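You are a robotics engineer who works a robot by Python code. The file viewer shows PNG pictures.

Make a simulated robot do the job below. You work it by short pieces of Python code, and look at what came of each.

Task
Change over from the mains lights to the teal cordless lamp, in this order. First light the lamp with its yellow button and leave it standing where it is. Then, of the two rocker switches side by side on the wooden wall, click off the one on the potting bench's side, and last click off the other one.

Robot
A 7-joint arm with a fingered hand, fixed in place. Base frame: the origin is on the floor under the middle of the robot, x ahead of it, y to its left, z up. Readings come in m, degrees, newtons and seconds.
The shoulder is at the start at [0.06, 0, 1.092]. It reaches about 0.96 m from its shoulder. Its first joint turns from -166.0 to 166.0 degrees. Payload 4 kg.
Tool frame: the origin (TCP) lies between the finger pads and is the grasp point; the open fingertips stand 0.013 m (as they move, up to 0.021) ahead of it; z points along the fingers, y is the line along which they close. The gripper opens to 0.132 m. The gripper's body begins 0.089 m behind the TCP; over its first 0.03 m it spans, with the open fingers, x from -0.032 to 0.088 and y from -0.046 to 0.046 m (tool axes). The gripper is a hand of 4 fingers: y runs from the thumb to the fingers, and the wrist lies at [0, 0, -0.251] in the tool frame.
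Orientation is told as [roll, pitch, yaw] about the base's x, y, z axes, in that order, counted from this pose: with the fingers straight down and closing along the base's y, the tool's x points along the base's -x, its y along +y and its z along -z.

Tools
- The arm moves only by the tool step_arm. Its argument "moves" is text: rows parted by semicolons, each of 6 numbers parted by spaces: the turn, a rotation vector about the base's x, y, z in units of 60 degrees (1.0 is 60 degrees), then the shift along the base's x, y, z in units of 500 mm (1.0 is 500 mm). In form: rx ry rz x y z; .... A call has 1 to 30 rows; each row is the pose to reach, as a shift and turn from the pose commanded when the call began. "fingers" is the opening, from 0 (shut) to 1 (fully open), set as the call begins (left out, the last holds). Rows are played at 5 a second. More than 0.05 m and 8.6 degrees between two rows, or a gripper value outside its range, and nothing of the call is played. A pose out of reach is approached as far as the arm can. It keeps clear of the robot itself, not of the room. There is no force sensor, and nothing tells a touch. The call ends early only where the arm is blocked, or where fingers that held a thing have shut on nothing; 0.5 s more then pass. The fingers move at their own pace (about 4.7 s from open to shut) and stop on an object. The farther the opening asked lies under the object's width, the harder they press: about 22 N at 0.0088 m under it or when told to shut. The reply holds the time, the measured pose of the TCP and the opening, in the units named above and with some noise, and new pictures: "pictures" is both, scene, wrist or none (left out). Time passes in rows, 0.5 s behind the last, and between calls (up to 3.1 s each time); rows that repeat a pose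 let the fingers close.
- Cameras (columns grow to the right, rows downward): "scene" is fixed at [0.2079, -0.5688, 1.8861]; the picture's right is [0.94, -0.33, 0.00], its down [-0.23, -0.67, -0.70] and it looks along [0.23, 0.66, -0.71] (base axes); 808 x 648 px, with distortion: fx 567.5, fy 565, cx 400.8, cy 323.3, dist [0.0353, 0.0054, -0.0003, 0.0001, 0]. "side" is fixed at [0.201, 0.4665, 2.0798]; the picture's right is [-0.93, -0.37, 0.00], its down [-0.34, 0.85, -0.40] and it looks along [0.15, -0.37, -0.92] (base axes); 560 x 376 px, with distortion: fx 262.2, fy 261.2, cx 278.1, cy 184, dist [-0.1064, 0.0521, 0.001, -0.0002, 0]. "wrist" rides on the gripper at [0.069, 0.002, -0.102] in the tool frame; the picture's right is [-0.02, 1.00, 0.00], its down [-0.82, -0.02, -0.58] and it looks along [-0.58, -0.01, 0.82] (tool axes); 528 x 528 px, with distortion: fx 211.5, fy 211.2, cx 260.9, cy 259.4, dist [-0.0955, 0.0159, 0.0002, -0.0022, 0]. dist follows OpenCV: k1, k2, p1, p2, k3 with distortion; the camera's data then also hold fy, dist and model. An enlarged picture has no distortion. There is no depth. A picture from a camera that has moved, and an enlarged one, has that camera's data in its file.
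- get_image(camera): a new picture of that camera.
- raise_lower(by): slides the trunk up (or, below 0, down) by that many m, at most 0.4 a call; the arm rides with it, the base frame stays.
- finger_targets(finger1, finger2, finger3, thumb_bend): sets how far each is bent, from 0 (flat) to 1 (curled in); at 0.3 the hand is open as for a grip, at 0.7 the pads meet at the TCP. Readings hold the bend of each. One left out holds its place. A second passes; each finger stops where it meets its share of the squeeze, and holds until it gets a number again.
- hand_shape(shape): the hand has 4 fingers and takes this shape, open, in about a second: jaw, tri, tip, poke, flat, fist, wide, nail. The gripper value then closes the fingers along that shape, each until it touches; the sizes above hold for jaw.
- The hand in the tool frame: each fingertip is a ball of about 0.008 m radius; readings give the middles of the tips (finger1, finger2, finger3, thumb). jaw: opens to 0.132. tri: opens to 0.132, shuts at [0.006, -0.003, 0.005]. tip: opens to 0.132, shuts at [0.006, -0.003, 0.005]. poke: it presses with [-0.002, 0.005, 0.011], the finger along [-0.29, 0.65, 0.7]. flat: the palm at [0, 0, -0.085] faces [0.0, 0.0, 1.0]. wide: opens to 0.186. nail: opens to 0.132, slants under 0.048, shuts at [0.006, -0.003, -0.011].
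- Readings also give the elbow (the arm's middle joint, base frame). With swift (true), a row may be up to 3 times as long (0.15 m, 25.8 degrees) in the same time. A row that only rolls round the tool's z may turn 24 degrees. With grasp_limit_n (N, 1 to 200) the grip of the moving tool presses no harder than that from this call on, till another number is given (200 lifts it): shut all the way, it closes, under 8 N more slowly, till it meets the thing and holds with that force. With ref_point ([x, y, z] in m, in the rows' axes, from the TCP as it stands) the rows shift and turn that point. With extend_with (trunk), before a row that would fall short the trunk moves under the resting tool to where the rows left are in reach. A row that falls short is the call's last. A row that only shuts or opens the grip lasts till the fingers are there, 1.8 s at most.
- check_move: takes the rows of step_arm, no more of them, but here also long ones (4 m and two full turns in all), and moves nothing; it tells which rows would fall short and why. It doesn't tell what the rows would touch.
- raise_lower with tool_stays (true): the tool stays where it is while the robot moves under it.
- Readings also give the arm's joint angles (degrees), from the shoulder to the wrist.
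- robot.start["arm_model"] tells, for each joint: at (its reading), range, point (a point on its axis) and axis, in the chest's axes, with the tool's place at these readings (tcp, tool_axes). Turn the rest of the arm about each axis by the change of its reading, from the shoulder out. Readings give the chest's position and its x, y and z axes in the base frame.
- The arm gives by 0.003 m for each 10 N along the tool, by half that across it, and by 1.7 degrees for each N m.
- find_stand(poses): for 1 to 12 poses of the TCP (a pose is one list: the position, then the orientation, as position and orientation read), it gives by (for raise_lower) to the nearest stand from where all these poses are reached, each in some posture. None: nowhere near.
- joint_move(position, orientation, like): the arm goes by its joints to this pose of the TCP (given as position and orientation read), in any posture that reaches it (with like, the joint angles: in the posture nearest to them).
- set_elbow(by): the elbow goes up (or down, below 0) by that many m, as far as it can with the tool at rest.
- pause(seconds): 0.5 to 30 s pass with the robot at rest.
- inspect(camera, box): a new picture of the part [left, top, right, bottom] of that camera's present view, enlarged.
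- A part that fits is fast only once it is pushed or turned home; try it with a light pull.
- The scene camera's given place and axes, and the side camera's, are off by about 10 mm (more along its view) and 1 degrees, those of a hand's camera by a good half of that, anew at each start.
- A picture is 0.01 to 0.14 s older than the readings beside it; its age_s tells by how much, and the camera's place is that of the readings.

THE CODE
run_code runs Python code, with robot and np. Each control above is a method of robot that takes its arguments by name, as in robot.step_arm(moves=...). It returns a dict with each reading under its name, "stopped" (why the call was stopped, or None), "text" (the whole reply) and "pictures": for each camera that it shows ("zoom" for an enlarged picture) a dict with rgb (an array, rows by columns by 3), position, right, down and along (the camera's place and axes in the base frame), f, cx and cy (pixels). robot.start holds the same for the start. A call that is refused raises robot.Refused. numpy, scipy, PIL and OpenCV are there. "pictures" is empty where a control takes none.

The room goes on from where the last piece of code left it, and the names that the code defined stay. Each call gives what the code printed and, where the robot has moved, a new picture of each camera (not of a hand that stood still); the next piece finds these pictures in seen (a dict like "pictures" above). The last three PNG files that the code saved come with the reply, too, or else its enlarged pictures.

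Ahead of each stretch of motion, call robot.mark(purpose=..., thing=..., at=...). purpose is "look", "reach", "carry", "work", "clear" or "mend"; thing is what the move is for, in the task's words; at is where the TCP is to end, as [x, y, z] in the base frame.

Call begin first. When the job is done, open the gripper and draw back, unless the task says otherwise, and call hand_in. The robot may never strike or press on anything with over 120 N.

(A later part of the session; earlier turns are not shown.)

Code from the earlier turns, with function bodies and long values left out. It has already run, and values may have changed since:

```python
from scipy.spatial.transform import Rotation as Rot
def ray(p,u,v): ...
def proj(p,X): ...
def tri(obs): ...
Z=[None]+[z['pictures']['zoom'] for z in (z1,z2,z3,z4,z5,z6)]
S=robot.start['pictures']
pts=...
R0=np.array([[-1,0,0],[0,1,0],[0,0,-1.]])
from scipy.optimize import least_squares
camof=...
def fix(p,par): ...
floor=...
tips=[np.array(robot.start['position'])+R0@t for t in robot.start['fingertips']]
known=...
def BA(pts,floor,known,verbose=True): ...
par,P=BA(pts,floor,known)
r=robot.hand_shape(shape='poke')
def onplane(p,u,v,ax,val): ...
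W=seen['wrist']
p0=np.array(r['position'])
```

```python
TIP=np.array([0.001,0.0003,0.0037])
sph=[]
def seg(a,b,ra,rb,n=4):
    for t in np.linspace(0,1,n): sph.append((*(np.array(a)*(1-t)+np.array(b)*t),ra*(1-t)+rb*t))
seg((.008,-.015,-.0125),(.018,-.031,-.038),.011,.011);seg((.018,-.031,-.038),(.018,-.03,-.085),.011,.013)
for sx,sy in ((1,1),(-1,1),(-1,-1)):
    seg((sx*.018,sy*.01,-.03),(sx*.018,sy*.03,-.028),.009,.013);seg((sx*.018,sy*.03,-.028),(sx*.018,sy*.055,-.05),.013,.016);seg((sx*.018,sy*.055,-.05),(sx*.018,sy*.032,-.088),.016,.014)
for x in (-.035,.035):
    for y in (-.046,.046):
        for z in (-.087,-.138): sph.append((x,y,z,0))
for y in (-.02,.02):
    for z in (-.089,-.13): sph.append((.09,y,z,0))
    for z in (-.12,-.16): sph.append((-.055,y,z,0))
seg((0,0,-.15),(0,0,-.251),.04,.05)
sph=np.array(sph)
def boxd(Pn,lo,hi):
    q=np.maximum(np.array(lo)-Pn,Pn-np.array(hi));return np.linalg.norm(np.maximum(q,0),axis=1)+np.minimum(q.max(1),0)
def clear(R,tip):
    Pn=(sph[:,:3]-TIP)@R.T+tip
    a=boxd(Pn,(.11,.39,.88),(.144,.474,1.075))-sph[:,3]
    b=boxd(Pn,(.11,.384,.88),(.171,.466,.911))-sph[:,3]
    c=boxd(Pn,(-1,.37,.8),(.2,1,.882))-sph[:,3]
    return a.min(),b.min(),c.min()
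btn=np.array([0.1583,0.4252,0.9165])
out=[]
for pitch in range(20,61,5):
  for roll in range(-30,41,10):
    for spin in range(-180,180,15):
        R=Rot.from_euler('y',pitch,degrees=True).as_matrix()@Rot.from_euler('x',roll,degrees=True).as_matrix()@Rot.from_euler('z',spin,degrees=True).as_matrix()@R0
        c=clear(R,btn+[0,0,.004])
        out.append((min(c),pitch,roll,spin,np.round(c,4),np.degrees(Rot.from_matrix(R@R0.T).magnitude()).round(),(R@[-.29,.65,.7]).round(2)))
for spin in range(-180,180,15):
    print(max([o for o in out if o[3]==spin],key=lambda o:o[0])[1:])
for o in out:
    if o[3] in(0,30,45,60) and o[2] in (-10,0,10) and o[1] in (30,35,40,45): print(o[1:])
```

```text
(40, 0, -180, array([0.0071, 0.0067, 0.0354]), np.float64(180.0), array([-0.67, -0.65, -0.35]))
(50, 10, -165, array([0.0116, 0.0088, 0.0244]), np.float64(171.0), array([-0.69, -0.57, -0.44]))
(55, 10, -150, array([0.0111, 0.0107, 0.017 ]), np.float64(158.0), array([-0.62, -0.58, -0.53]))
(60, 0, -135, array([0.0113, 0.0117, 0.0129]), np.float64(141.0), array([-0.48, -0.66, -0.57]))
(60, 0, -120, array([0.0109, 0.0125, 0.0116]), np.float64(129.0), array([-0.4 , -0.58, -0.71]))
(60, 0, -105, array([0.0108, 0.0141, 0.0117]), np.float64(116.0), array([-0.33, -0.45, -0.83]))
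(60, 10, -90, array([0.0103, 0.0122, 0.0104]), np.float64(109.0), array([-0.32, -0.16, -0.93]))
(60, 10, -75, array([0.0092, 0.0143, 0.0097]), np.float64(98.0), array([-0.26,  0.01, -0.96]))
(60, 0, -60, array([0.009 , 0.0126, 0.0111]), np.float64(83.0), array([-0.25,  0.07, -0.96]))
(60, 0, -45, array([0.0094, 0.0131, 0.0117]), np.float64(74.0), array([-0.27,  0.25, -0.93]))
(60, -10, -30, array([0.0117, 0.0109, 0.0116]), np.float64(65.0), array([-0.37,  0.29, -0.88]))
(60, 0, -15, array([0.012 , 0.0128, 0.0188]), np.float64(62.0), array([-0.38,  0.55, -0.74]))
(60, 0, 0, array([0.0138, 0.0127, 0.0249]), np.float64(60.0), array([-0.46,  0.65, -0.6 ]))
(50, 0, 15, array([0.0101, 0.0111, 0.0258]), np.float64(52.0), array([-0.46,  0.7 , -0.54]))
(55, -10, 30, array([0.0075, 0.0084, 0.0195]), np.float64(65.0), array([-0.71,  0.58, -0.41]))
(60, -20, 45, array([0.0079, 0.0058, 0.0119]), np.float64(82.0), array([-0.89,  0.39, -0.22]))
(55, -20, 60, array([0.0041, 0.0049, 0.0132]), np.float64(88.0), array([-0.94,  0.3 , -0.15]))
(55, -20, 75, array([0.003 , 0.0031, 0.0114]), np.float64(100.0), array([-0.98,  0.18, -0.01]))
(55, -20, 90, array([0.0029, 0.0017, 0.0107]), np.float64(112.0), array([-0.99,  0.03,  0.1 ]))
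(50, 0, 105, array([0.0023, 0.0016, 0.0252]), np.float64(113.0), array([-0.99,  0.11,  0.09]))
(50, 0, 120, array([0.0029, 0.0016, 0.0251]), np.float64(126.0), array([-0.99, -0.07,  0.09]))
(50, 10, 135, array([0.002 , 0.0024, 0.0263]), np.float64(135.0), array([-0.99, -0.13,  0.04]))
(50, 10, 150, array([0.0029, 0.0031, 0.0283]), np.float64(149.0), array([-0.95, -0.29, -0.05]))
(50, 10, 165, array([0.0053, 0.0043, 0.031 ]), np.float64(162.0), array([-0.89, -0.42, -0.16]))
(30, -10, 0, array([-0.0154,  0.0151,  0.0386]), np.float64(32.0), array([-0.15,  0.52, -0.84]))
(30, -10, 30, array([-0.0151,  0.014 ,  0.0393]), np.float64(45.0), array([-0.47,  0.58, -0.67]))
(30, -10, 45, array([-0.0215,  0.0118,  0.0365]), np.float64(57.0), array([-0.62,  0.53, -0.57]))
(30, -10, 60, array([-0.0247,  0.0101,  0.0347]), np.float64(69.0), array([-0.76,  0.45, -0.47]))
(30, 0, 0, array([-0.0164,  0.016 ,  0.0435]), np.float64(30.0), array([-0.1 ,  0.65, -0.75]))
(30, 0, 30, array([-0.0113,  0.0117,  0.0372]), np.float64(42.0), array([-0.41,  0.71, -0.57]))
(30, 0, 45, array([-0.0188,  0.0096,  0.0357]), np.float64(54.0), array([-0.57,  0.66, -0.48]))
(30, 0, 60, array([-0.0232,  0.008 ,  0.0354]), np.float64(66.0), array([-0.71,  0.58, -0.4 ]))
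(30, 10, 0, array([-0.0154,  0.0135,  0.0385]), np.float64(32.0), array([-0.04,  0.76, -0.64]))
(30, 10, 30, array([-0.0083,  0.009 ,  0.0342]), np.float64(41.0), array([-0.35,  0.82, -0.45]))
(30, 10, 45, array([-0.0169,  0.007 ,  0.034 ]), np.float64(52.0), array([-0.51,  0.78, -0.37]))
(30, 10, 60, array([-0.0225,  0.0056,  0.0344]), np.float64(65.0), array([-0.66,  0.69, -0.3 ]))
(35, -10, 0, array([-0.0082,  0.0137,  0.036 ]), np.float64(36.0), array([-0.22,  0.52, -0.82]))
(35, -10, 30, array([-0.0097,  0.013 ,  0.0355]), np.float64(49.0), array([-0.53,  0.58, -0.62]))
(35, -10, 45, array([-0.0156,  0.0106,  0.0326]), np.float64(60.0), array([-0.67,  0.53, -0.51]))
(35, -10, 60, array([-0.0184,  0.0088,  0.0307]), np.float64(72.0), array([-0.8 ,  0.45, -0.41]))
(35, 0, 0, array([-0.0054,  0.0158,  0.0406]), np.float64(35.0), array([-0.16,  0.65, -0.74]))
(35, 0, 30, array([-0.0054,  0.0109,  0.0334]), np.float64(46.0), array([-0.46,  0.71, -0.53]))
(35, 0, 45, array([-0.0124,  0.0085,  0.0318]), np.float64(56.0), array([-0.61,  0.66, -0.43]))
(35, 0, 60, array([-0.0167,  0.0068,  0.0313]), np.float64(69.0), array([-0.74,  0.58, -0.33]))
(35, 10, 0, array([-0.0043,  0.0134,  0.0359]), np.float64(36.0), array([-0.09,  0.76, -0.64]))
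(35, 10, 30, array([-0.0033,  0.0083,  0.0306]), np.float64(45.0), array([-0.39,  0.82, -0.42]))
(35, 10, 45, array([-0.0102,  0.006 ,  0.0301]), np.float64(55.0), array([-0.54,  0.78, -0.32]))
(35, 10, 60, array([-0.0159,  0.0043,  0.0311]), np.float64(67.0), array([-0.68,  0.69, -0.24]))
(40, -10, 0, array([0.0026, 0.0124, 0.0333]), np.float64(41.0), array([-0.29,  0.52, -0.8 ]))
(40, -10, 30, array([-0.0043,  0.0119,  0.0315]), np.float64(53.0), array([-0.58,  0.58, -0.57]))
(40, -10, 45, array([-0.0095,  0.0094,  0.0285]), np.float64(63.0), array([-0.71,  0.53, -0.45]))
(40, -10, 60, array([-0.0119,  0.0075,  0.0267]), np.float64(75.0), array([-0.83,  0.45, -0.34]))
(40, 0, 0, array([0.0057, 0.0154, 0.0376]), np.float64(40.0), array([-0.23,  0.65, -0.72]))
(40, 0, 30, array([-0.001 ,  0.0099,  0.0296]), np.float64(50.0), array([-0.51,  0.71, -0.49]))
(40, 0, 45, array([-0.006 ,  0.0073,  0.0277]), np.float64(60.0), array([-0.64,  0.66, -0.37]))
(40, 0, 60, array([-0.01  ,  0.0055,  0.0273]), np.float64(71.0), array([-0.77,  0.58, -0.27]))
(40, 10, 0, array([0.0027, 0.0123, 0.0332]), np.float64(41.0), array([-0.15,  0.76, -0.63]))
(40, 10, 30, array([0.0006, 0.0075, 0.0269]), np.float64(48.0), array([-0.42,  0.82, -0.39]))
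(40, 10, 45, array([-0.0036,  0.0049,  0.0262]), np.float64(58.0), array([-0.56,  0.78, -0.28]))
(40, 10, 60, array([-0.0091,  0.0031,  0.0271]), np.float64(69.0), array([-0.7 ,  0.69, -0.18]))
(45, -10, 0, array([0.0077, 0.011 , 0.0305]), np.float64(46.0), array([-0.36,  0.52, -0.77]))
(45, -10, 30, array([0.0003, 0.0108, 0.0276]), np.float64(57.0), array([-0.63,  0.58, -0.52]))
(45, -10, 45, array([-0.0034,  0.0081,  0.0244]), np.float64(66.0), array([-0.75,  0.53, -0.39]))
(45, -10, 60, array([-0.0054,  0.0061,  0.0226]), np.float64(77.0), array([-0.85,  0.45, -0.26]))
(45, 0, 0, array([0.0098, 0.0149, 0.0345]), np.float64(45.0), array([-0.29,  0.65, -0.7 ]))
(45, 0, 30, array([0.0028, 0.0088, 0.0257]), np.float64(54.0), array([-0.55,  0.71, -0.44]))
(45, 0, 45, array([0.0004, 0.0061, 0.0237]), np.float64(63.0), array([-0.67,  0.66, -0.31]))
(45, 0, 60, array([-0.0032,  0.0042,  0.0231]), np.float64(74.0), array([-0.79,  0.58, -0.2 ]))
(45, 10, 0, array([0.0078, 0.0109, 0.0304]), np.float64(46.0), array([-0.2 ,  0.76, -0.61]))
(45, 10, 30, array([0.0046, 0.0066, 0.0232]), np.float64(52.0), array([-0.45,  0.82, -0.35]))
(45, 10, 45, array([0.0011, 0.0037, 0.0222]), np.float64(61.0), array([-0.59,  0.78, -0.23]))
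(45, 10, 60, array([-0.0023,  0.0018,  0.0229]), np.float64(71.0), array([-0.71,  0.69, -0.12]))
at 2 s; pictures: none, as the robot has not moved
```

```python
from scipy.spatial.transform import Slerp
cmd={'p':np.array([0.3202,0.2617,1.2992]),'R':R0.copy()}
def Rp(pitch,roll=0,yaw=0): return Rot.from_euler('xyz',[roll,pitch,yaw],degrees=True).as_matrix()@R0
def bez(c,t):
    c=[np.array(x,float) for x in c]
    while len(c)>1: c=[a*(1-t)+b*t for a,b in zip(c[:-1],c[1:])]
    return c[0]
def path(ctrl,R1,dmax=.04,amax=7,rw=(0,1),nmin=2):
    sl=Slerp([0,1],Rot.from_matrix([cmd['R'],R1]))
    ts=np.linspace(0,1,401)
    def rs(t):
        s=np.clip((t-rw[0])/(rw[1]-rw[0]),0,1);return 0.5*s+0.5*s*s*(3-2*s)
    ps=np.array([bez([cmd['p']]+list(ctrl),t) for t in ts]);ang=np.degrees(Rot.from_matrix(R1@cmd['R'].T).magnitude())*rs(ts)
    c=np.r_[0,np.cumsum(np.maximum(np.linalg.norm(np.diff(ps,axis=0),axis=1)/dmax,np.diff(ang)/amax)+1e-9)]
    n=nmin
    while True:
        w=np.array([min(1,(i+1)/2.5,(n-i)/3) for i in range(n)])
        if w.sum()>=c[-1]: break
        n+=1
    tt=np.interp(np.cumsum(w)/w.sum()*c[-1],c,ts)
    return [(bez([cmd['p']]+list(ctrl),t),sl(rs(t)).as_matrix()) for t in tt]
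def rows(poses):
    return '; '.join(' '.join('%.5f'%v for v in np.r_[np.degrees(Rot.from_matrix(R@cmd['R'].T).as_rotvec())/60,(p-cmd['p'])/.5]) for p,R in poses)
def go(poses,**k):
    r=robot.step_arm(moves=rows(poses),**k);cmd['p'],cmd['R']=poses[-1][0].copy(),poses[-1][1].copy();print(r['text']);return r
def tipof(r): return np.array(r['position'])+Rp(r['orientation'][1],r['orientation'][0],r['orientation'][2])@np.array(r['fingertips'][3])
RL=Rp(55)
pre=btn+[.018,0,.05]-RL@TIP
poses=path([[.27,.41,1.08],pre],RL,rw=(0,.9))
for p,R in poses: print(p.round(3),np.round(clear(R,p+R@TIP),3))
print(robot.check_move(moves=rows(poses))['text'])
```

```text
[0.317 0.27  1.287] [0.287 0.42  0.436]
[0.312 0.286 1.263] [0.262 0.394 0.409]
[0.303 0.305 1.233] [0.231 0.36  0.375]
[0.295 0.324 1.203] [0.201 0.325 0.341]
[0.285 0.342 1.172] [0.173 0.291 0.307]
[0.274 0.359 1.142] [0.147 0.257 0.274]
[0.263 0.374 1.113] [0.122 0.225 0.243]
[0.25  0.387 1.085] [0.101 0.195 0.213]
[0.237 0.399 1.057] [0.085 0.163 0.183]
[0.22  0.41  1.027] [0.07  0.13  0.146]
[0.201 0.419 0.997] [0.052 0.095 0.109]
[0.187 0.423 0.977] [0.038 0.071 0.086]
[0.18  0.425 0.968] [0.031 0.059 0.075]
every row is in reach
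fingertips at the last pose, as now bent (base frame): [[0.194, 0.434, 0.998], [0.216, 0.434, 0.97], [0.216, 0.414, 0.97], [0.176, 0.424, 0.966]]
at 2 s; pictures: scene, wrist, side
```

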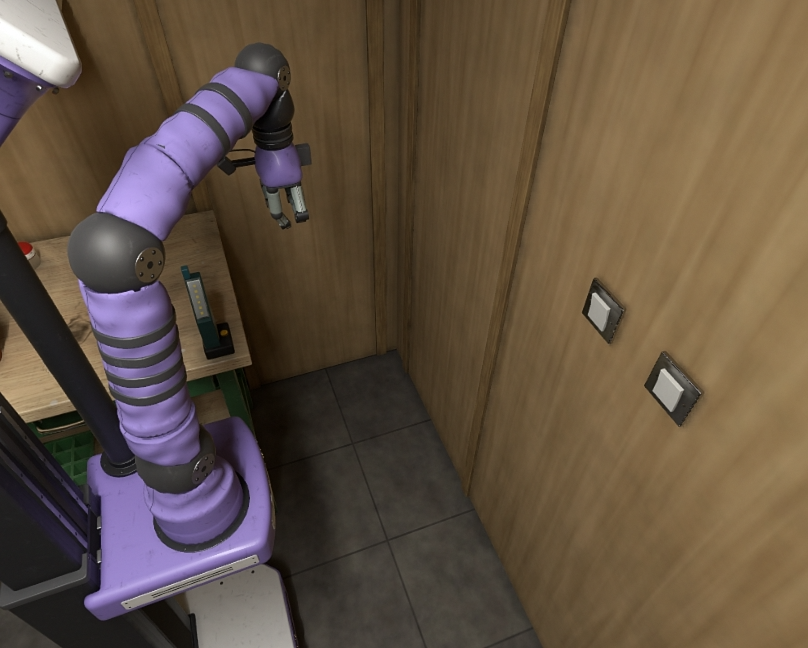

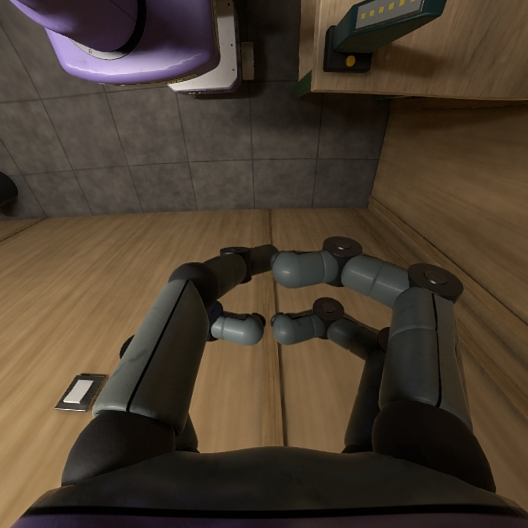

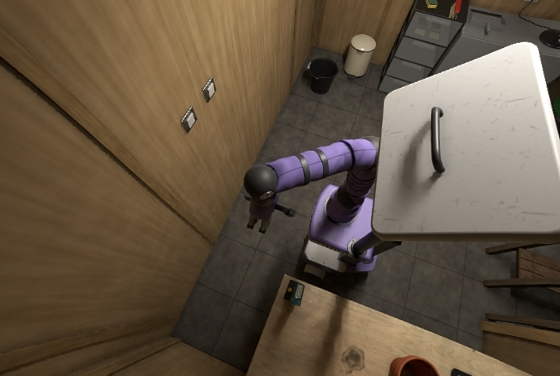

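```python
pre=btn+[.036,0,.034]-RL@TIP
robot.mark(purpose='reach',thing="the teal cordless lamp's yellow button",at=pre.round(4).tolist())
r=go(path([[.29,.42,1.04],pre],RL,rw=(0,.9)))
print(tipof(r))
def zoom(cam,box):
    z=robot.inspect(camera=cam,box=[int(b) for b in box]);Z.append(z['pictures']['zoom']);Z[-1]['cam']=cam;print('Z',len(Z)-1,cam,z['text']);return Z[-1]
for cam,box in (('scene',[185,275,295,365]),('side',[250,262,325,322]),('wrist',[180,170,340,330])):
    z=zoom(cam,box);print('tip',proj(fix(z,par),tipof(r)).round(1),'btn',proj(fix(z,par),btn).round(1))
```

```text
clock: 4.8
position: [0.1964, 0.4263, 0.9497]
orientation: [0.0, 55.0, 0.1]
grip_width: 0.0
shape: poke
bend: [0.8, 0.81, 0.8, 0.31]
fingertips: [[0.0182, 0.011, -0.0322], [-0.017, 0.0118, -0.0332], [-0.0181, -0.0118, -0.0332], [-0.0001, 0.0006, 0.0063]]
joint angles: [-42.6, 48.1, 12.7, 90.6, 32.9, 81.2, -52.8]
elbow: [0.2736, 0.2075, 1.3079]
joints allow a turn about the tool's z of: [250.0, -190.0]
trunk travel left (down, up): [-0.537, 0.053]
chest position: [0.0004, -0.0002, 1.0914]
chest axes: [[1.0, 0.0012, -0.0003], [-0.0012, 1.0, 0.0001], [0.0003, -0.0001, 1.0]]
[0.19129566 0.42689109 0.94600455]
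Z 19 scene 7.18 times; it has an f, cx and cy of its own
tip [375.  322.1] btn [290.5 414.5]
Z 20 side 5.91 times; it has an f, cx and cy of its own
tip [247.9 152.4] btn [292.2 170.1]
Z 21 wrist 3.20 times; it has an f, cx and cy of its own
tip [286.3 285.8] btn [274.9 203.8]
at 5 s; pictures: scene, wrist, side, 025_zoom.png, 026_zoom.png, 027_zoom.png
```

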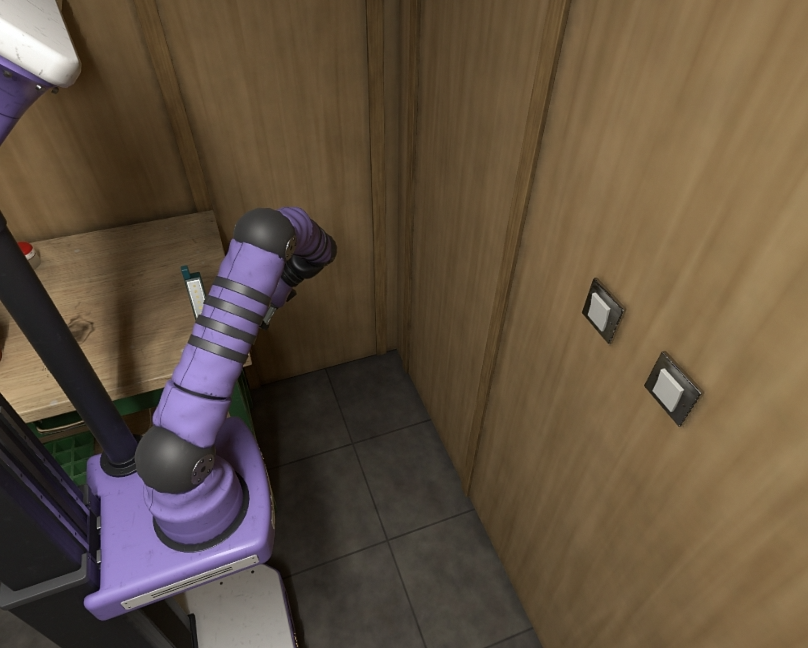

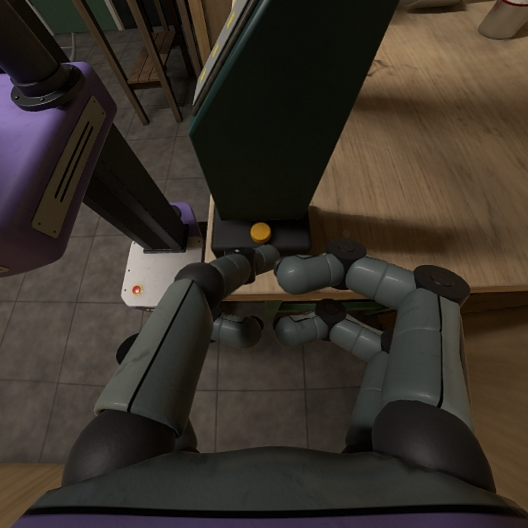

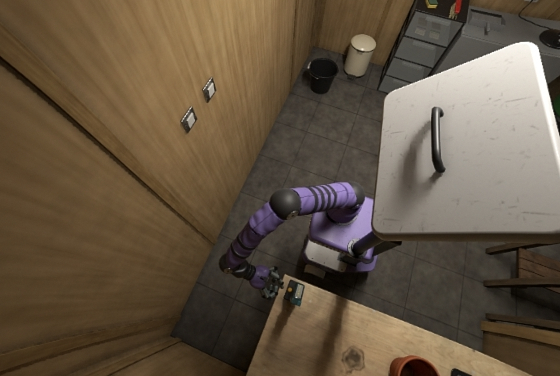

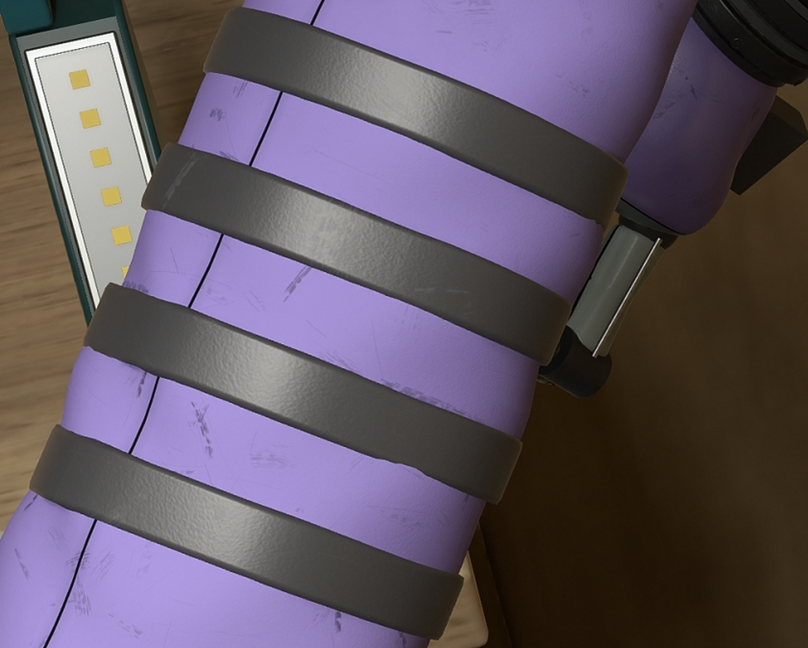

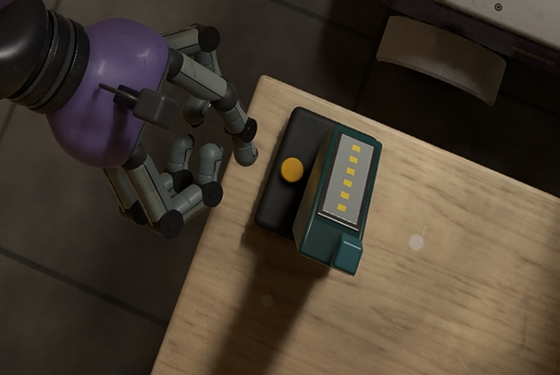

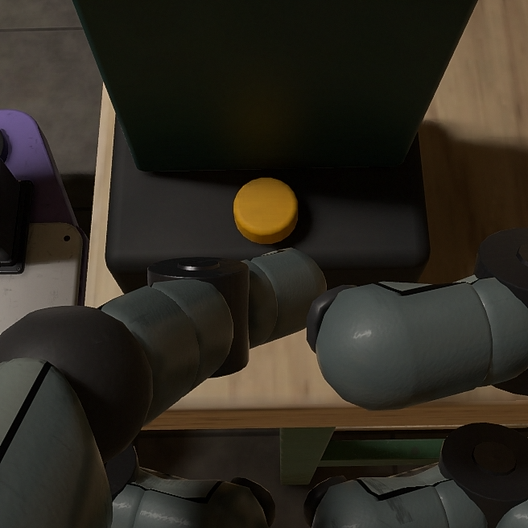

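```python
before_lit={k:v['rgb'].copy() for k,v in seen.items()}
pts['button']+= [(Z[21],266,205),(Z[20],291.5,169.5)]
pts['colbase_ym']=[(Z[3],91,268),(Z[1],433,531),(Z[21],138,169)]
pts['colbase_yp']=[(Z[3],223,265),(Z[21],404,164)]
pts['swB_top_yp'].append((Z[18],247,313));pts['swB_top_ym'].append((Z[18],152,314));pts['swB_bot_ym'].append((Z[18],254,187));pts['swB_bot_yp'].append((Z[18],339,185))
pts['plB_t_yp'].append((Z[18],279,361));pts['plB_t_ym'].append((Z[18],97,363))
pts.pop('top_xp_yp')
known+=[(tipof(r),Z[20],246.5,153.5,1.5),(tipof(r),Z[21],287,288,4)]
par,P=BA(pts,floor,known)
```

```text
scene [-0.36  1.28  0.19] [ 5.  -4.1 14.9]
side [-0.13  0.23 -0.14] [1.7 2.4 1.2]
wrist [ 0.14  0.04 -0.09] [-1.9 -3.8  1.6]
button [0.1586 0.4231 0.9169] [0.8 0.6 1.5] [[-0.6, -0.6], [-0.1, -0.1], [0.3, 0.0], [-0.2, 0.7], [0.5, 0.2]]
led0 [0.1285 0.3995 1.0126] [0.9 0.9 1.6] [[0.5, 0.5], [0.8, -0.2], [-0.0, -0.7]]
led5 [0.1281 0.4375 1.0583] [0.9 1.  1.5] [[0.2, 0.3], [0.2, -0.1], [-0.3, -0.2]]
led2 [0.1283 0.4143 1.0313] [0.9 0.9 1.6] [[0.0, 0.4], [0.6, 0.0], [-0.3, -0.6]]
benchcorner [0.1999 0.3685 0.8485] [1.  1.2 2. ] [[-0.9, -0.3], [-1.7, 0.9], [-0.4, 1.1]]
swA_top_yp [ 0.7783 -0.0046  1.2225] [2.6 2.5 1.9] [[0.2, -0.1], [0.3, 0.3]]
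swA_top_ym [ 0.7779 -0.0482  1.2226] [2.7 2.6 1.9] [[0.0, -0.0], [0.0, 0.0]]
swA_bot_yp [ 0.7839 -0.0056  1.17  ] [2.7 2.6 2. ] [[0.0, -0.0], [0.1, 0.1]]
swA_bot_ym [ 0.785  -0.048   1.1689] [2.8 2.7 2.1] [[-0.3, 0.2], [-0.5, -0.4]]
swB_top_yp [ 0.7782 -0.1835  1.2229] [2.9 2.9 1.8] [[-0.1, -0.4], [-0.7, -0.6], [-0.4, -0.8]]
swB_top_ym [ 0.7787 -0.227   1.2225] [3.  3.  1.8] [[0.7, -1.4], [-0.1, 0.3], [-0.7, -1.6]]
swB_bot_yp [ 0.7846 -0.1839  1.169 ] [3.  2.9 1.8] [[-1.0, 1.4], [-1.1, -0.6], [0.4, 1.1]]
swB_bot_ym [ 0.7853 -0.2266  1.1688] [3.1 3.1 1.9] [[-0.3, 0.3], [-0.2, -0.5], [0.2, 0.3]]
foot_c1 [0.1701 0.3827 0.8839] [0.9 1.4 2.2] [[0.1, -0.0], [0.0, -0.1]]
spot [0.0598 0.4332 0.8813] [1.1 1.1 2. ] [[-0.2, 0.4], [0.8, 0.1], [-0.2, -0.8]]
plA_t_yp [0.79   0.0145 1.2375] [2.7 2.6 2. ] [[0.9, -0.6], [1.5, 1.2]]
plA_t_ym [ 0.7901 -0.0677  1.2373] [2.8 2.7 2. ] [[0.1, -0.1], [0.2, 0.2]]
plB_t_yp [ 0.7904 -0.1645  1.2373] [2.9 2.8 1.8] [[-0.1, 0.6], [1.0, -0.3], [0.7, 0.9]]
plB_t_ym [ 0.7904 -0.2457  1.2372] [3.1 3.1 1.9] [[-0.1, -0.0], [-0.0, -0.4], [-0.1, 0.1], [0.1, -0.1]]
colbase_ym [0.1447 0.3903 0.9126] [0.9 0.8 1.3] [[-2.9, 0.7], [0.4, -0.3], [1.0, -1.2]]
colbase_yp [0.1449 0.4588 0.9122] [1.3 0.8 2.3] [[-0.3, 0.0], [0.1, -0.1]]
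T1 [ 0.4773  0.6047 -0.    ] [3.3 4.5 2. ] [[0.4, -0.1], [1.7, 0.5], [0.2, 0.7]]
T2 [4.782e-01 2.064e-01 3.000e-04] [3.7 4.2 2. ] [[0.4, 0.4], [0.1, 0.6], [0.6, -0.2]]
T1w [8.008e-01 6.054e-01 1.000e-04] [3.8 5.5 2. ] [[-0.1, 0.3], [-1.0, -0.0], [-0.1, -0.6]]
T2w [8.027e-01 2.057e-01 3.000e-04] [4.2 5.1 2. ] [[0.3, 0.5], [0.1, 0.5], [1.0, 0.1]]
T1l [ 0.4762  1.0001 -0.    ] [3.4 5.  2. ] [[0.2, -0.4], [0.1, 0.4], [-0.9, -0.6]]
cor [ 8.0200e-01  1.0026e+00 -2.0000e-04] [3.9 6.1 2. ] [[-0.5, -0.5], [-0.6, -1.0], [-0.1, -0.5]]
known scene [ 3.6 -4.5]
known scene [-0.9 -1.9]
known scene [-2.2 -1.6]
known scene [-2.3 -1.1]
known side [-1.3 -1.5]
known side [ 0.5 -0.7]
known side [-0.1  4.5]
known wrist [-15.1  -3.2]
known wrist [-8.9 -2.7]
known wrist [-0.1  7.3]
known wrist [3.3 0.7]
known scene [2.7 6.2]
known scene [2.1 3.7]
known side [-0.3  0.5]
known side [0.4 1.4]
known wrist [-1.8  0.4]
at 5 s; pictures: none, as the robot has not moved
```

```python
btn=P['button'].copy();TIP=np.array([0.0,0.0006,0.0062])
def tcp(tip,R): return np.array(tip)-R@TIP
c0=btn+[0,-.0005,0]
way=[c0+[.026,0,.029],c0+[.014,0,.027],c0+[.004,0,.022],c0+[0,0,.016],c0+[0,0,.011],c0+[0,0,.0075],c0+[0,0,.005],c0+[0,0,.003]]
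robot.mark(purpose='work',thing="the teal cordless lamp's yellow button",at=tcp(way[-1],RL).round(4).tolist())
r=go([(tcp(w,RL),RL) for w in way]);print(tipof(r))
for cam,box in (('side',[250,262,325,322]),('wrist',[180,170,340,330])):
    z=zoom(cam,box);print('tip',proj(fix(z,par),tipof(r)).round(1),'btn',proj(fix(z,par),btn).round(1))
```

```text
clock: 6.7
position: [0.1663, 0.4211, 0.926]
orientation: [0.1, 55.5, 0.4]
grip_width: 0.0
shape: poke
bend: [0.8, 0.81, 0.8, 0.3]
fingertips: [[0.0182, 0.011, -0.0322], [-0.017, 0.0118, -0.0332], [-0.0181, -0.0118, -0.0332], [0.002, 0.0003, 0.0054]]
joint angles: [-43.7, 48.8, 14.1, 95.8, 34.0, 75.5, -54.6]
elbow: [0.2681, 0.2147, 1.307]
joints allow a turn about the tool's z of: [250.0, -190.0]
trunk travel left (down, up): [-0.537, 0.053]
chest position: [0.0006, -0.0007, 1.0916]
chest axes: [[1.0, -0.0007, 0.0], [0.0007, 1.0, 0.0008], [0.0, -0.0008, 1.0]]
[0.16071532 0.42137044 0.92458996]
Z 22 side 5.91 times; it has an f, cx and cy of its own
tip [290.5 165.7] btn [292.  169.7]
Z 23 wrist 3.20 times; it has an f, cx and cy of its own
tip [286.6 280.1] btn [294.7 284.7]
at 7 s; pictures: scene, wrist, side, 030_zoom.png, 031_zoom.png
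```

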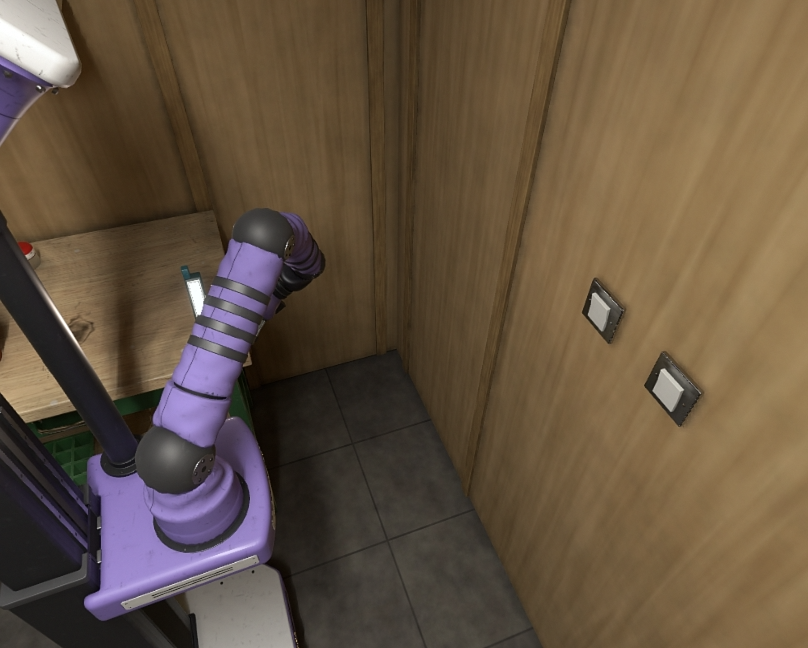

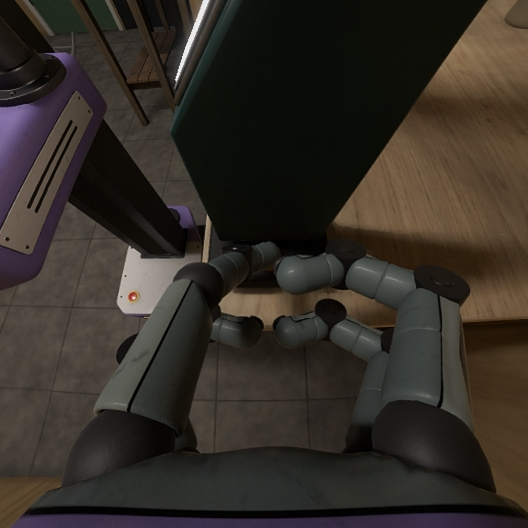

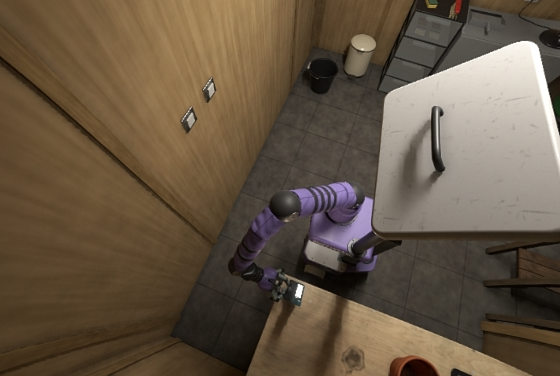

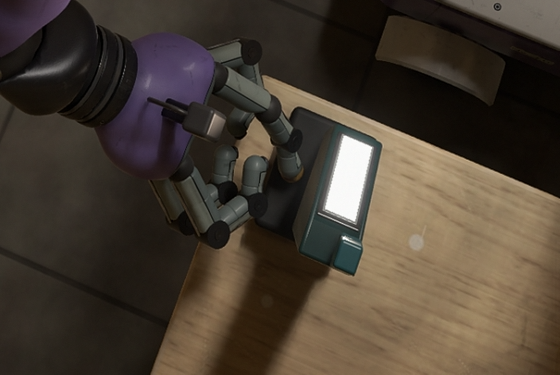

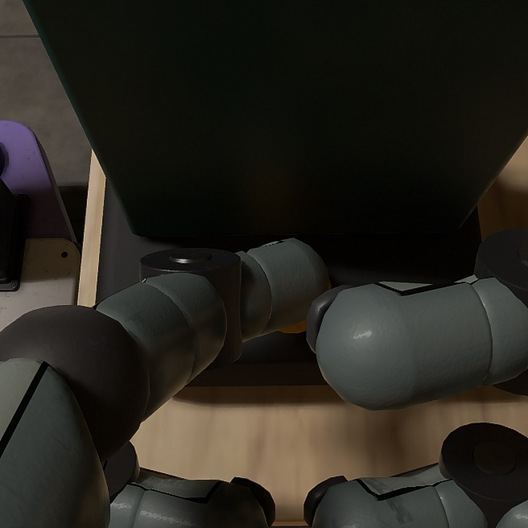

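```python
am=robot.start['arm_model']
def fk(q,chest=np.array([0.0006,0,1.0913])):
    R=np.eye(3);t=np.zeros(3);js=[]
    for a,p,ax,qi in zip(am['at'],am['point'],am['axis'],q):
        p=np.array(p);ax=np.array(ax)/np.linalg.norm(ax)
        js.append((R@p+t+chest,R@ax))
        Ri=Rot.from_rotvec(ax*np.radians(qi-a)).as_matrix()
        t=t+R@(p-Ri@p);R=R@Ri
    return R@am['tcp']+t+chest,R@np.array(am['tool_axes']).T,js
def sim(poses,q):
    q=np.array(q,float);o=[]
    for p,R in poses:
        for _ in range(40):
            pp,RR,js=fk(q)
            e=np.r_[p-pp,.3*Rot.from_matrix(R@RR.T).as_rotvec()]
            J=np.array([np.r_[np.cross(a,pp-c),.3*a] for c,a in js]).T
            q+=np.degrees(J.T@np.linalg.solve(J@J.T+1e-4*np.eye(6),e))*.4
        o.append(q.copy())
    return o
swA=np.array([0.780,(P['swA_top_yp'][1]+P['swA_top_ym'][1])/2,1.2125])
swB=np.array([0.7803,(P['swB_top_yp'][1]+P['swB_top_ym'][1])/2,1.2125])
RA=Rp(-70,0,-18)
lift=[(tcp(c0+d,RL),RL) for d in ([0.001,0,.012],[.008,0,.028],[.028,-.002,.05])]
save=dict(cmd);cmd['p'],cmd['R']=lift[-1]
preA=tcp(swA+[-.045,0,0.008],RA)
toA=path([[.33,.42,1.08],[.56,.02,1.21],preA],RA,dmax=.044,amax=7.5,rw=(0.0,.97))
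cmd.update(save)
for (p,R),q in zip(lift+toA,sim(lift+toA,r['joint angles'])): print(p.round(3),q.round(0),np.round(clear(R,p+R@TIP),3))
print(len(toA),robot.check_move(moves=rows((lift+toA)[-30:]))['text'])
```

```text
[0.165 0.422 0.932] [-44.  48.  14.  96.  34.  75. -54.] [0.015 0.022 0.039]
[0.172 0.422 0.948] [-43.  46.  14.  95.  34.  78. -53.] [0.022 0.039 0.055]
[0.192 0.42  0.97 ] [-42.  45.  14.  92.  33.  82. -52.] [0.042 0.067 0.08 ]
[0.205 0.419 0.981] [-42.  44.  13.  91.  32.  83. -51.] [0.055 0.082 0.095]
[0.232 0.411 1.001] [-42.  40.  11.  90.  29.  84. -48.] [0.08  0.112 0.127]
[0.264 0.393 1.023] [-42.  36.   8.  89.  24.  85. -47.] [0.111 0.148 0.159]
[0.293 0.371 1.043] [-41.  31.   6.  89.  20.  85. -46.] [0.137 0.182 0.189]
[0.321 0.348 1.061] [-41.  27.   4.  90.  15.  84. -45.] [0.163 0.216 0.219]
[0.347 0.322 1.077] [-41.  23.   2.  91.  10.  82. -45.] [0.19  0.249 0.251]
[0.373 0.296 1.092] [-41.  20.  -0.  92.   5.  79. -45.] [0.21  0.278 0.28 ]
[0.399 0.268 1.107] [-40.  16.  -2.  94.  -0.  76. -44.] [0.231 0.308 0.308]
[0.425 0.24  1.121] [-40.  13.  -4.  96.  -6.  72. -44.] [0.254 0.339 0.337]
[0.451 0.212 1.134] [-40.  10.  -5.  99. -11.  68. -43.] [0.279 0.367 0.367]
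[0.477 0.183 1.147] [-39.   7.  -7. 101. -17.  63. -42.] [0.306 0.385 0.389]
[0.504 0.154 1.159] [-38.   5.  -9. 104. -23.  57. -40.] [0.335 0.406 0.407]
[0.531 0.125 1.17 ] [-37.   4. -11. 106. -30.  50. -37.] [0.361 0.43  0.428]
[0.56  0.096 1.182] [-36.   3. -13. 108. -37.  44. -32.] [0.39  0.457 0.452]
[0.59  0.067 1.192] [-34.   3. -15. 110. -47.  36. -26.] [0.422 0.481 0.478]
[0.621 0.039 1.202] [-33.   5. -18. 111. -59.  29. -15.] [0.439 0.508 0.501]
[0.654 0.013 1.211] [-32.   8. -22. 110. -76.  23.   0.] [0.454 0.537 0.528]
[ 0.69  -0.009  1.218] [-31.  12. -26. 108. -97.  19.  21.] [0.472 0.549 0.548]
[ 0.716 -0.021  1.221] [ -28.   16.  -26.  106. -109.   19.   34.] [0.487 0.558 0.556]
[ 0.729 -0.025  1.223] [ -28.   18.  -26.  103. -107.   17.   33.] [0.5   0.569 0.565]
20 every row is in reach
fingertips at the last pose, as now bent (base frame): [[0.698, -0.004, 1.216], [0.709, -0.008, 1.25], [0.702, -0.028, 1.25], [0.733, -0.027, 1.218]]
at 7 s; pictures: scene, wrist, side
```

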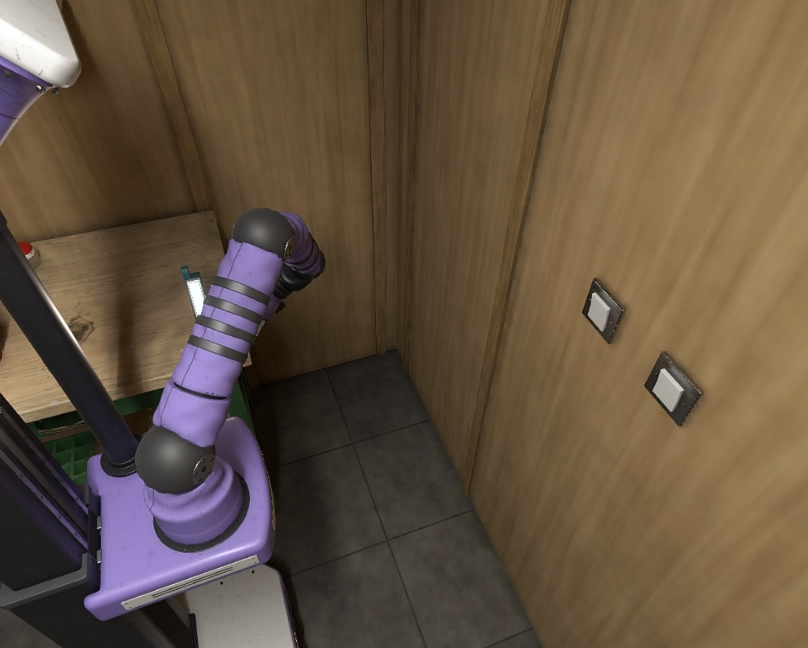

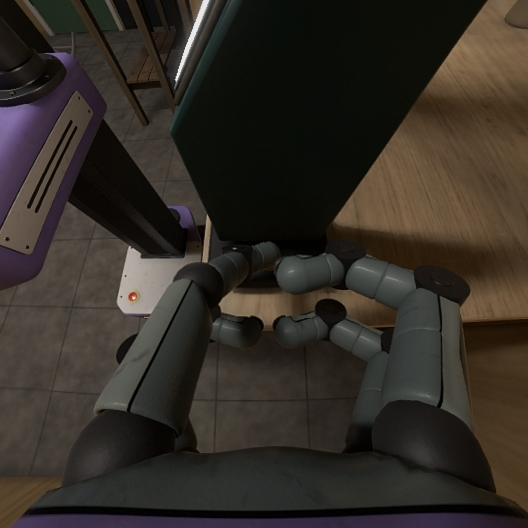

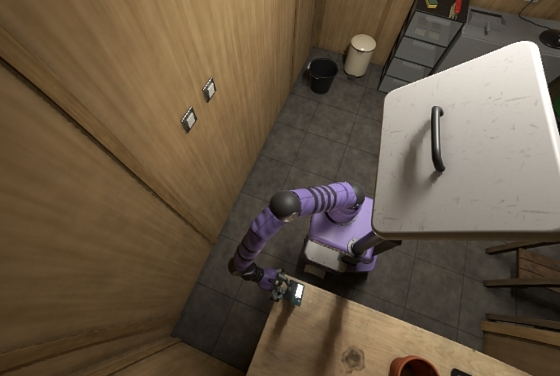

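```python
robot.mark(purpose='clear',thing="the teal cordless lamp",at=lift[-1][0].round(4).tolist())
r=go(lift)
robot.mark(purpose='reach',thing="the rocker switch on the potting bench's side",at=preA.round(4).tolist())
r=go(toA);print(tipof(r))
for cam,box in (('scene',[530,255,650,355]),('side',[160,85,235,150]),('wrist',[160,130,340,310])):
    z=zoom(cam,box);print('tip',proj(fix(z,par),tipof(r)).round(1),'sw',[proj(fix(z,par),P[k]).round(1) for k in P if k.startswith('swA')])
```

```text
clock: 7.8
position: [0.1919, 0.4186, 0.9707]
orientation: [0.0, 55.1, 0.0]
grip_width: 0.0
shape: poke
bend: [0.8, 0.81, 0.8, 0.31]
fingertips: [[0.0182, 0.011, -0.0322], [-0.017, 0.0118, -0.0332], [-0.0181, -0.0118, -0.0332], [0.0001, -0.0003, 0.0059]]
joint angles: [-42.5, 45.1, 12.6, 92.7, 33.3, 82.1, -52.5]
elbow: [0.2618, 0.1982, 1.3277]
joints allow a turn about the tool's z of: [250.0, -200.0]
trunk travel left (down, up): [-0.537, 0.053]
chest position: [0.0002, 0.0008, 1.0918]
chest axes: [[1.0, 0.0, -0.0001], [0.0, 1.0, -0.0004], [0.0001, 0.0004, 1.0]]
clock: 12.3
position: [0.7297, -0.0249, 1.2212]
orientation: [-0.3, -69.8, -17.5]
grip_width: 0.0
shape: poke
bend: [0.8, 0.81, 0.8, 0.31]
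fingertips: [[0.0182, 0.011, -0.0322], [-0.017, 0.0118, -0.0332], [-0.0181, -0.0118, -0.0332], [0.0, 0.0003, 0.005]]
joint angles: [-29.2, 18.3, -28.7, 102.5, -107.8, 15.7, 33.7]
elbow: [0.1952, 0.0546, 1.4322]
joints allow a turn about the tool's z of: [140.0, -270.0]
trunk travel left (down, up): [-0.537, 0.053]
chest position: [0.0008, -0.0, 1.0909]
chest axes: [[1.0, -0.0001, -0.0002], [0.0001, 1.0, 0.0], [0.0002, 0.0, 1.0]]
[ 0.73425897 -0.02605033  1.21947299]
Z 24 scene 6.46 times; it has an f, cx and cy of its own
tip [318.3 350.2] sw [array([419.9, 249.8]), array([514.7, 358.7]), array([390.8, 387.5]), array([481.9, 494.9])]
Z 25 side 5.48 times; it has an f, cx and cy of its own
tip [296.8 209. ] sw [array([227.7, 210.2]), array([257.9, 165.4]), array([243.8, 250.2]), array([270.3, 208.4])]
Z 26 wrist 2.78 times; it has an f, cx and cy of its own
tip [310.4 380.8] sw [array([432.8, 355.9]), array([281.2, 349.6]), array([439.3, 152.5]), array([285.4, 157.6])]
at 12 s; pictures: scene, wrist, side, 037_zoom.png, 038_zoom.png, 039_zoom.png
```

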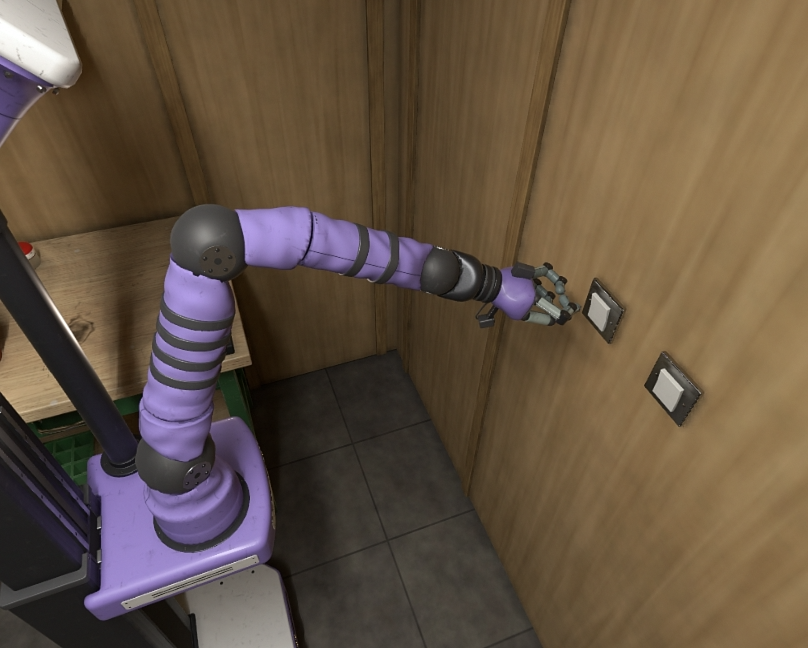

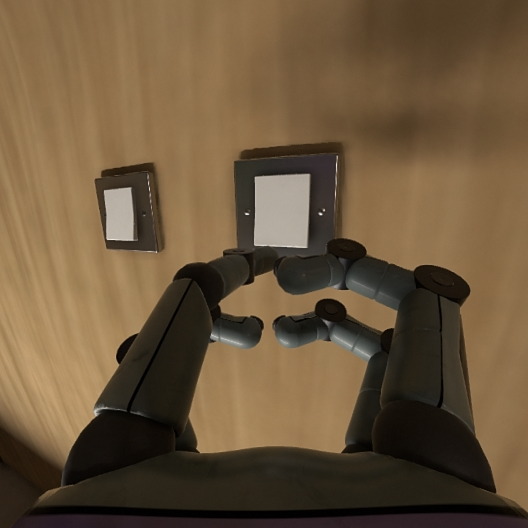

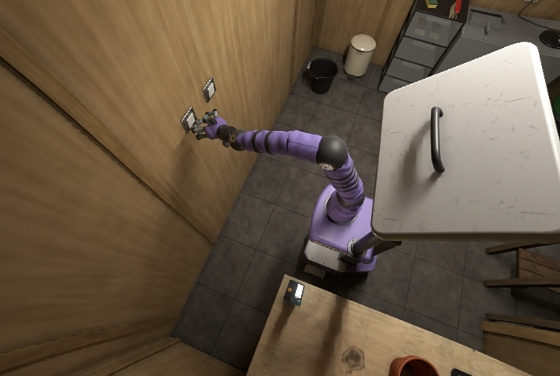

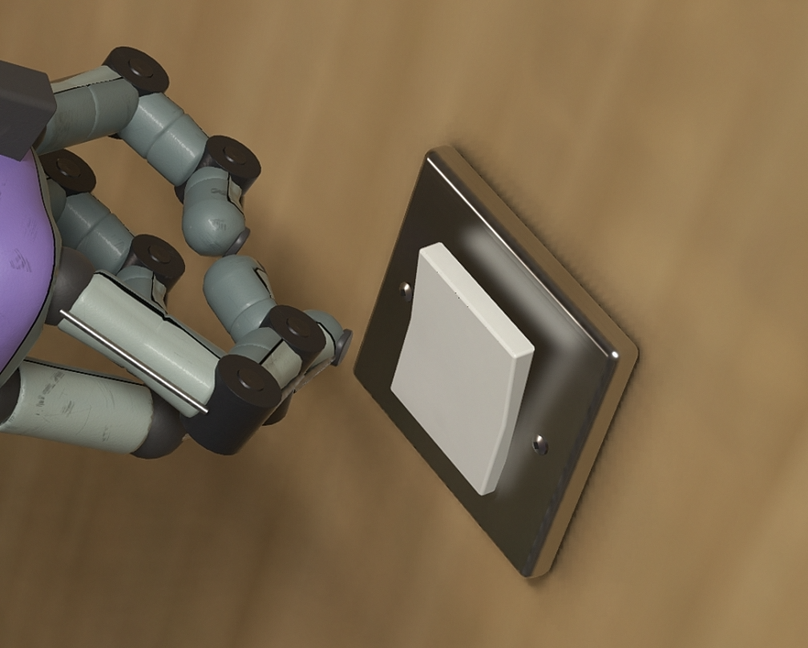

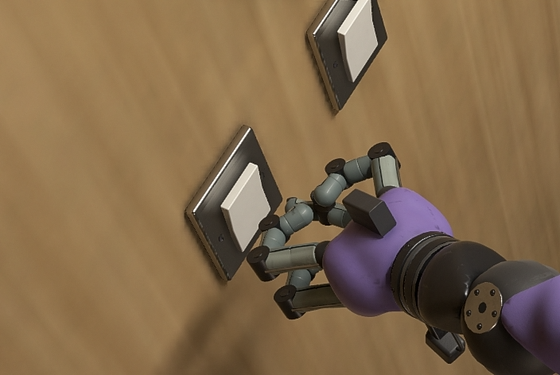

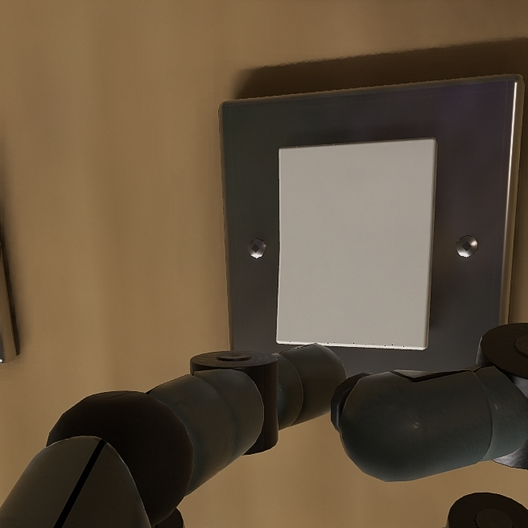

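```python
W2=seen['wrist'];W2['cam']='wrist'
pts['swA_top_yp']+=[(Z[26],425,349),(Z[24],420,249)];pts['swA_top_ym']+=[(Z[26],277,343),(Z[24],515,358)]
pts['swA_bot_yp']+=[(Z[26],434,140),(Z[24],390,388)];pts['swA_bot_ym']+=[(Z[26],279,149),(Z[24],481,495)]
pts['swB_top_yp']+=[(W2,133,240)];pts['swB_top_ym']+=[(W2,106,239)];pts['swB_bot_ym']+=[(W2,104.5,190)]
known+=[(tipof(r),Z[24],316,340,4),(tipof(r),Z[25],299,213,2)]
par2,P2=BA(pts,floor,known,verbose=False)
for k in P2:
    if k.startswith(('sw','pl')): print(k,P2[k].round(4),[(proj(fix(p,par2),P2[k])-[u,v]).round(1).tolist() for p,u,v in pts[k]])
for X,p,u,v,s in known[-2:]: print((proj(fix(p,par2),X)-[u,v]).round(1))
z=zoom('side',[250,262,325,322])
lum0={k:v['rgb'].mean() for k,v in seen.items()};print(lum0)
```

```text
swA_top_yp [ 0.7795 -0.0068  1.2209] [[0.3, -0.3], [0.6, -0.4], [0.5, 0.2], [0.1, 0.5]]
swA_top_ym [ 0.7794 -0.0501  1.2208] [[0.1, -0.6], [-0.2, -0.0], [-0.6, -0.5], [-0.2, -0.3]]
swA_bot_yp [ 0.7856 -0.0071  1.167 ] [[-0.3, 0.4], [-0.2, 0.9], [0.2, 0.5], [0.3, 0.3]]
swA_bot_ym [ 0.7862 -0.05    1.1666] [[-0.7, 0.4], [-0.3, -0.2], [0.3, 0.3], [0.3, 0.2]]
swB_top_yp [ 0.7795 -0.186   1.2207] [[0.1, -0.5], [-0.6, -0.3], [-0.4, -1.0], [0.0, 0.5]]
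swB_top_ym [ 0.7799 -0.2297  1.2203] [[0.8, -1.4], [0.1, 0.5], [-0.8, -1.8], [0.2, 0.3]]
swB_bot_yp [ 0.7857 -0.1864  1.1666] [[-0.8, 1.3], [-0.9, -0.4], [0.4, 1.1]]
swB_bot_ym [ 0.7864 -0.2293  1.1664] [[-0.0, 0.1], [-0.1, -0.2], [0.5, 0.1], [-0.9, 0.6]]
plA_t_yp [0.7917 0.0127 1.2354] [[0.9, -0.6], [1.4, 1.2]]
plA_t_ym [ 0.7916 -0.0699  1.2353] [[0.1, -0.1], [0.2, 0.2]]
plB_t_yp [ 0.7918 -0.167   1.2351] [[-0.1, 0.5], [1.1, -0.1], [0.7, 0.8]]
plB_t_ym [ 0.7916 -0.2485  1.2351] [[0.1, -0.3], [0.1, -0.2], [-0.1, -0.1], [0.0, -0.3]]
[-4.2  1.2]
[-2.6 -3.2]
Z 27 side 5.91 times; it has an f, cx and cy of its own
{'scene': np.float64(82.91473701768325), 'wrist': np.float64(84.21013042355372), 'side': np.float64(85.47878989361702)}
at 12 s; pictures: 041_zoom.png
```

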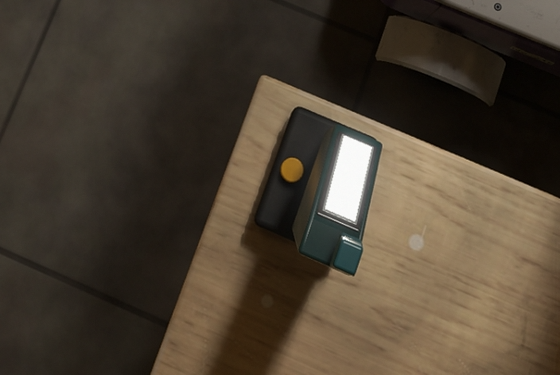

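```python
TIP=np.array([0.0,0.0003,0.005])
swA=np.array([0.7817,-0.0285,1.2125]);swB=np.array([0.7819,-0.2078,1.2122])
way=[swA+d for d in ([-.034,0,.003],[-.021,0,.001],[-.012,0,0],[-.007,0,0],[-.0035,0,0],[-.001,0,0])]
robot.mark(purpose='work',thing="the rocker switch on the potting bench's side",at=tcp(way[-1],RA).round(4).tolist())
r=go([(tcp(w,RA),RA) for w in way]);print(tipof(r))
for cam,box in (('scene',[530,255,650,355]),('side',[160,85,235,150])):
    z=zoom(cam,box)
```

```text
clock: 13.9
position: [0.7725, -0.0275, 1.2128]
orientation: [-0.3, -69.7, -17.7]
grip_width: 0.0
shape: poke
bend: [0.8, 0.81, 0.8, 0.31]
fingertips: [[0.0182, 0.011, -0.0322], [-0.017, 0.0118, -0.0332], [-0.0181, -0.0118, -0.0332], [0.0, 0.0003, 0.005]]
joint angles: [-27.1, 25.5, -29.6, 93.9, -100.6, 12.1, 28.8]
elbow: [0.2348, 0.069, 1.4105]
joints allow a turn about the tool's z of: [150.0, -270.0]
trunk travel left (down, up): [-0.537, 0.053]
chest position: [-0.0001, -0.0008, 1.0899]
chest axes: [[1.0, 0.0001, 0.001], [-0.0001, 1.0, 0.0], [-0.001, 0.0, 1.0]]
[ 0.77705204 -0.02866532  1.2110648 ]
Z 28 scene 6.46 times; it has an f, cx and cy of its own
Z 29 side 5.48 times; it has an f, cx and cy of its own
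at 14 s; pictures: scene, wrist, side, 043_zoom.png, 044_zoom.png
```

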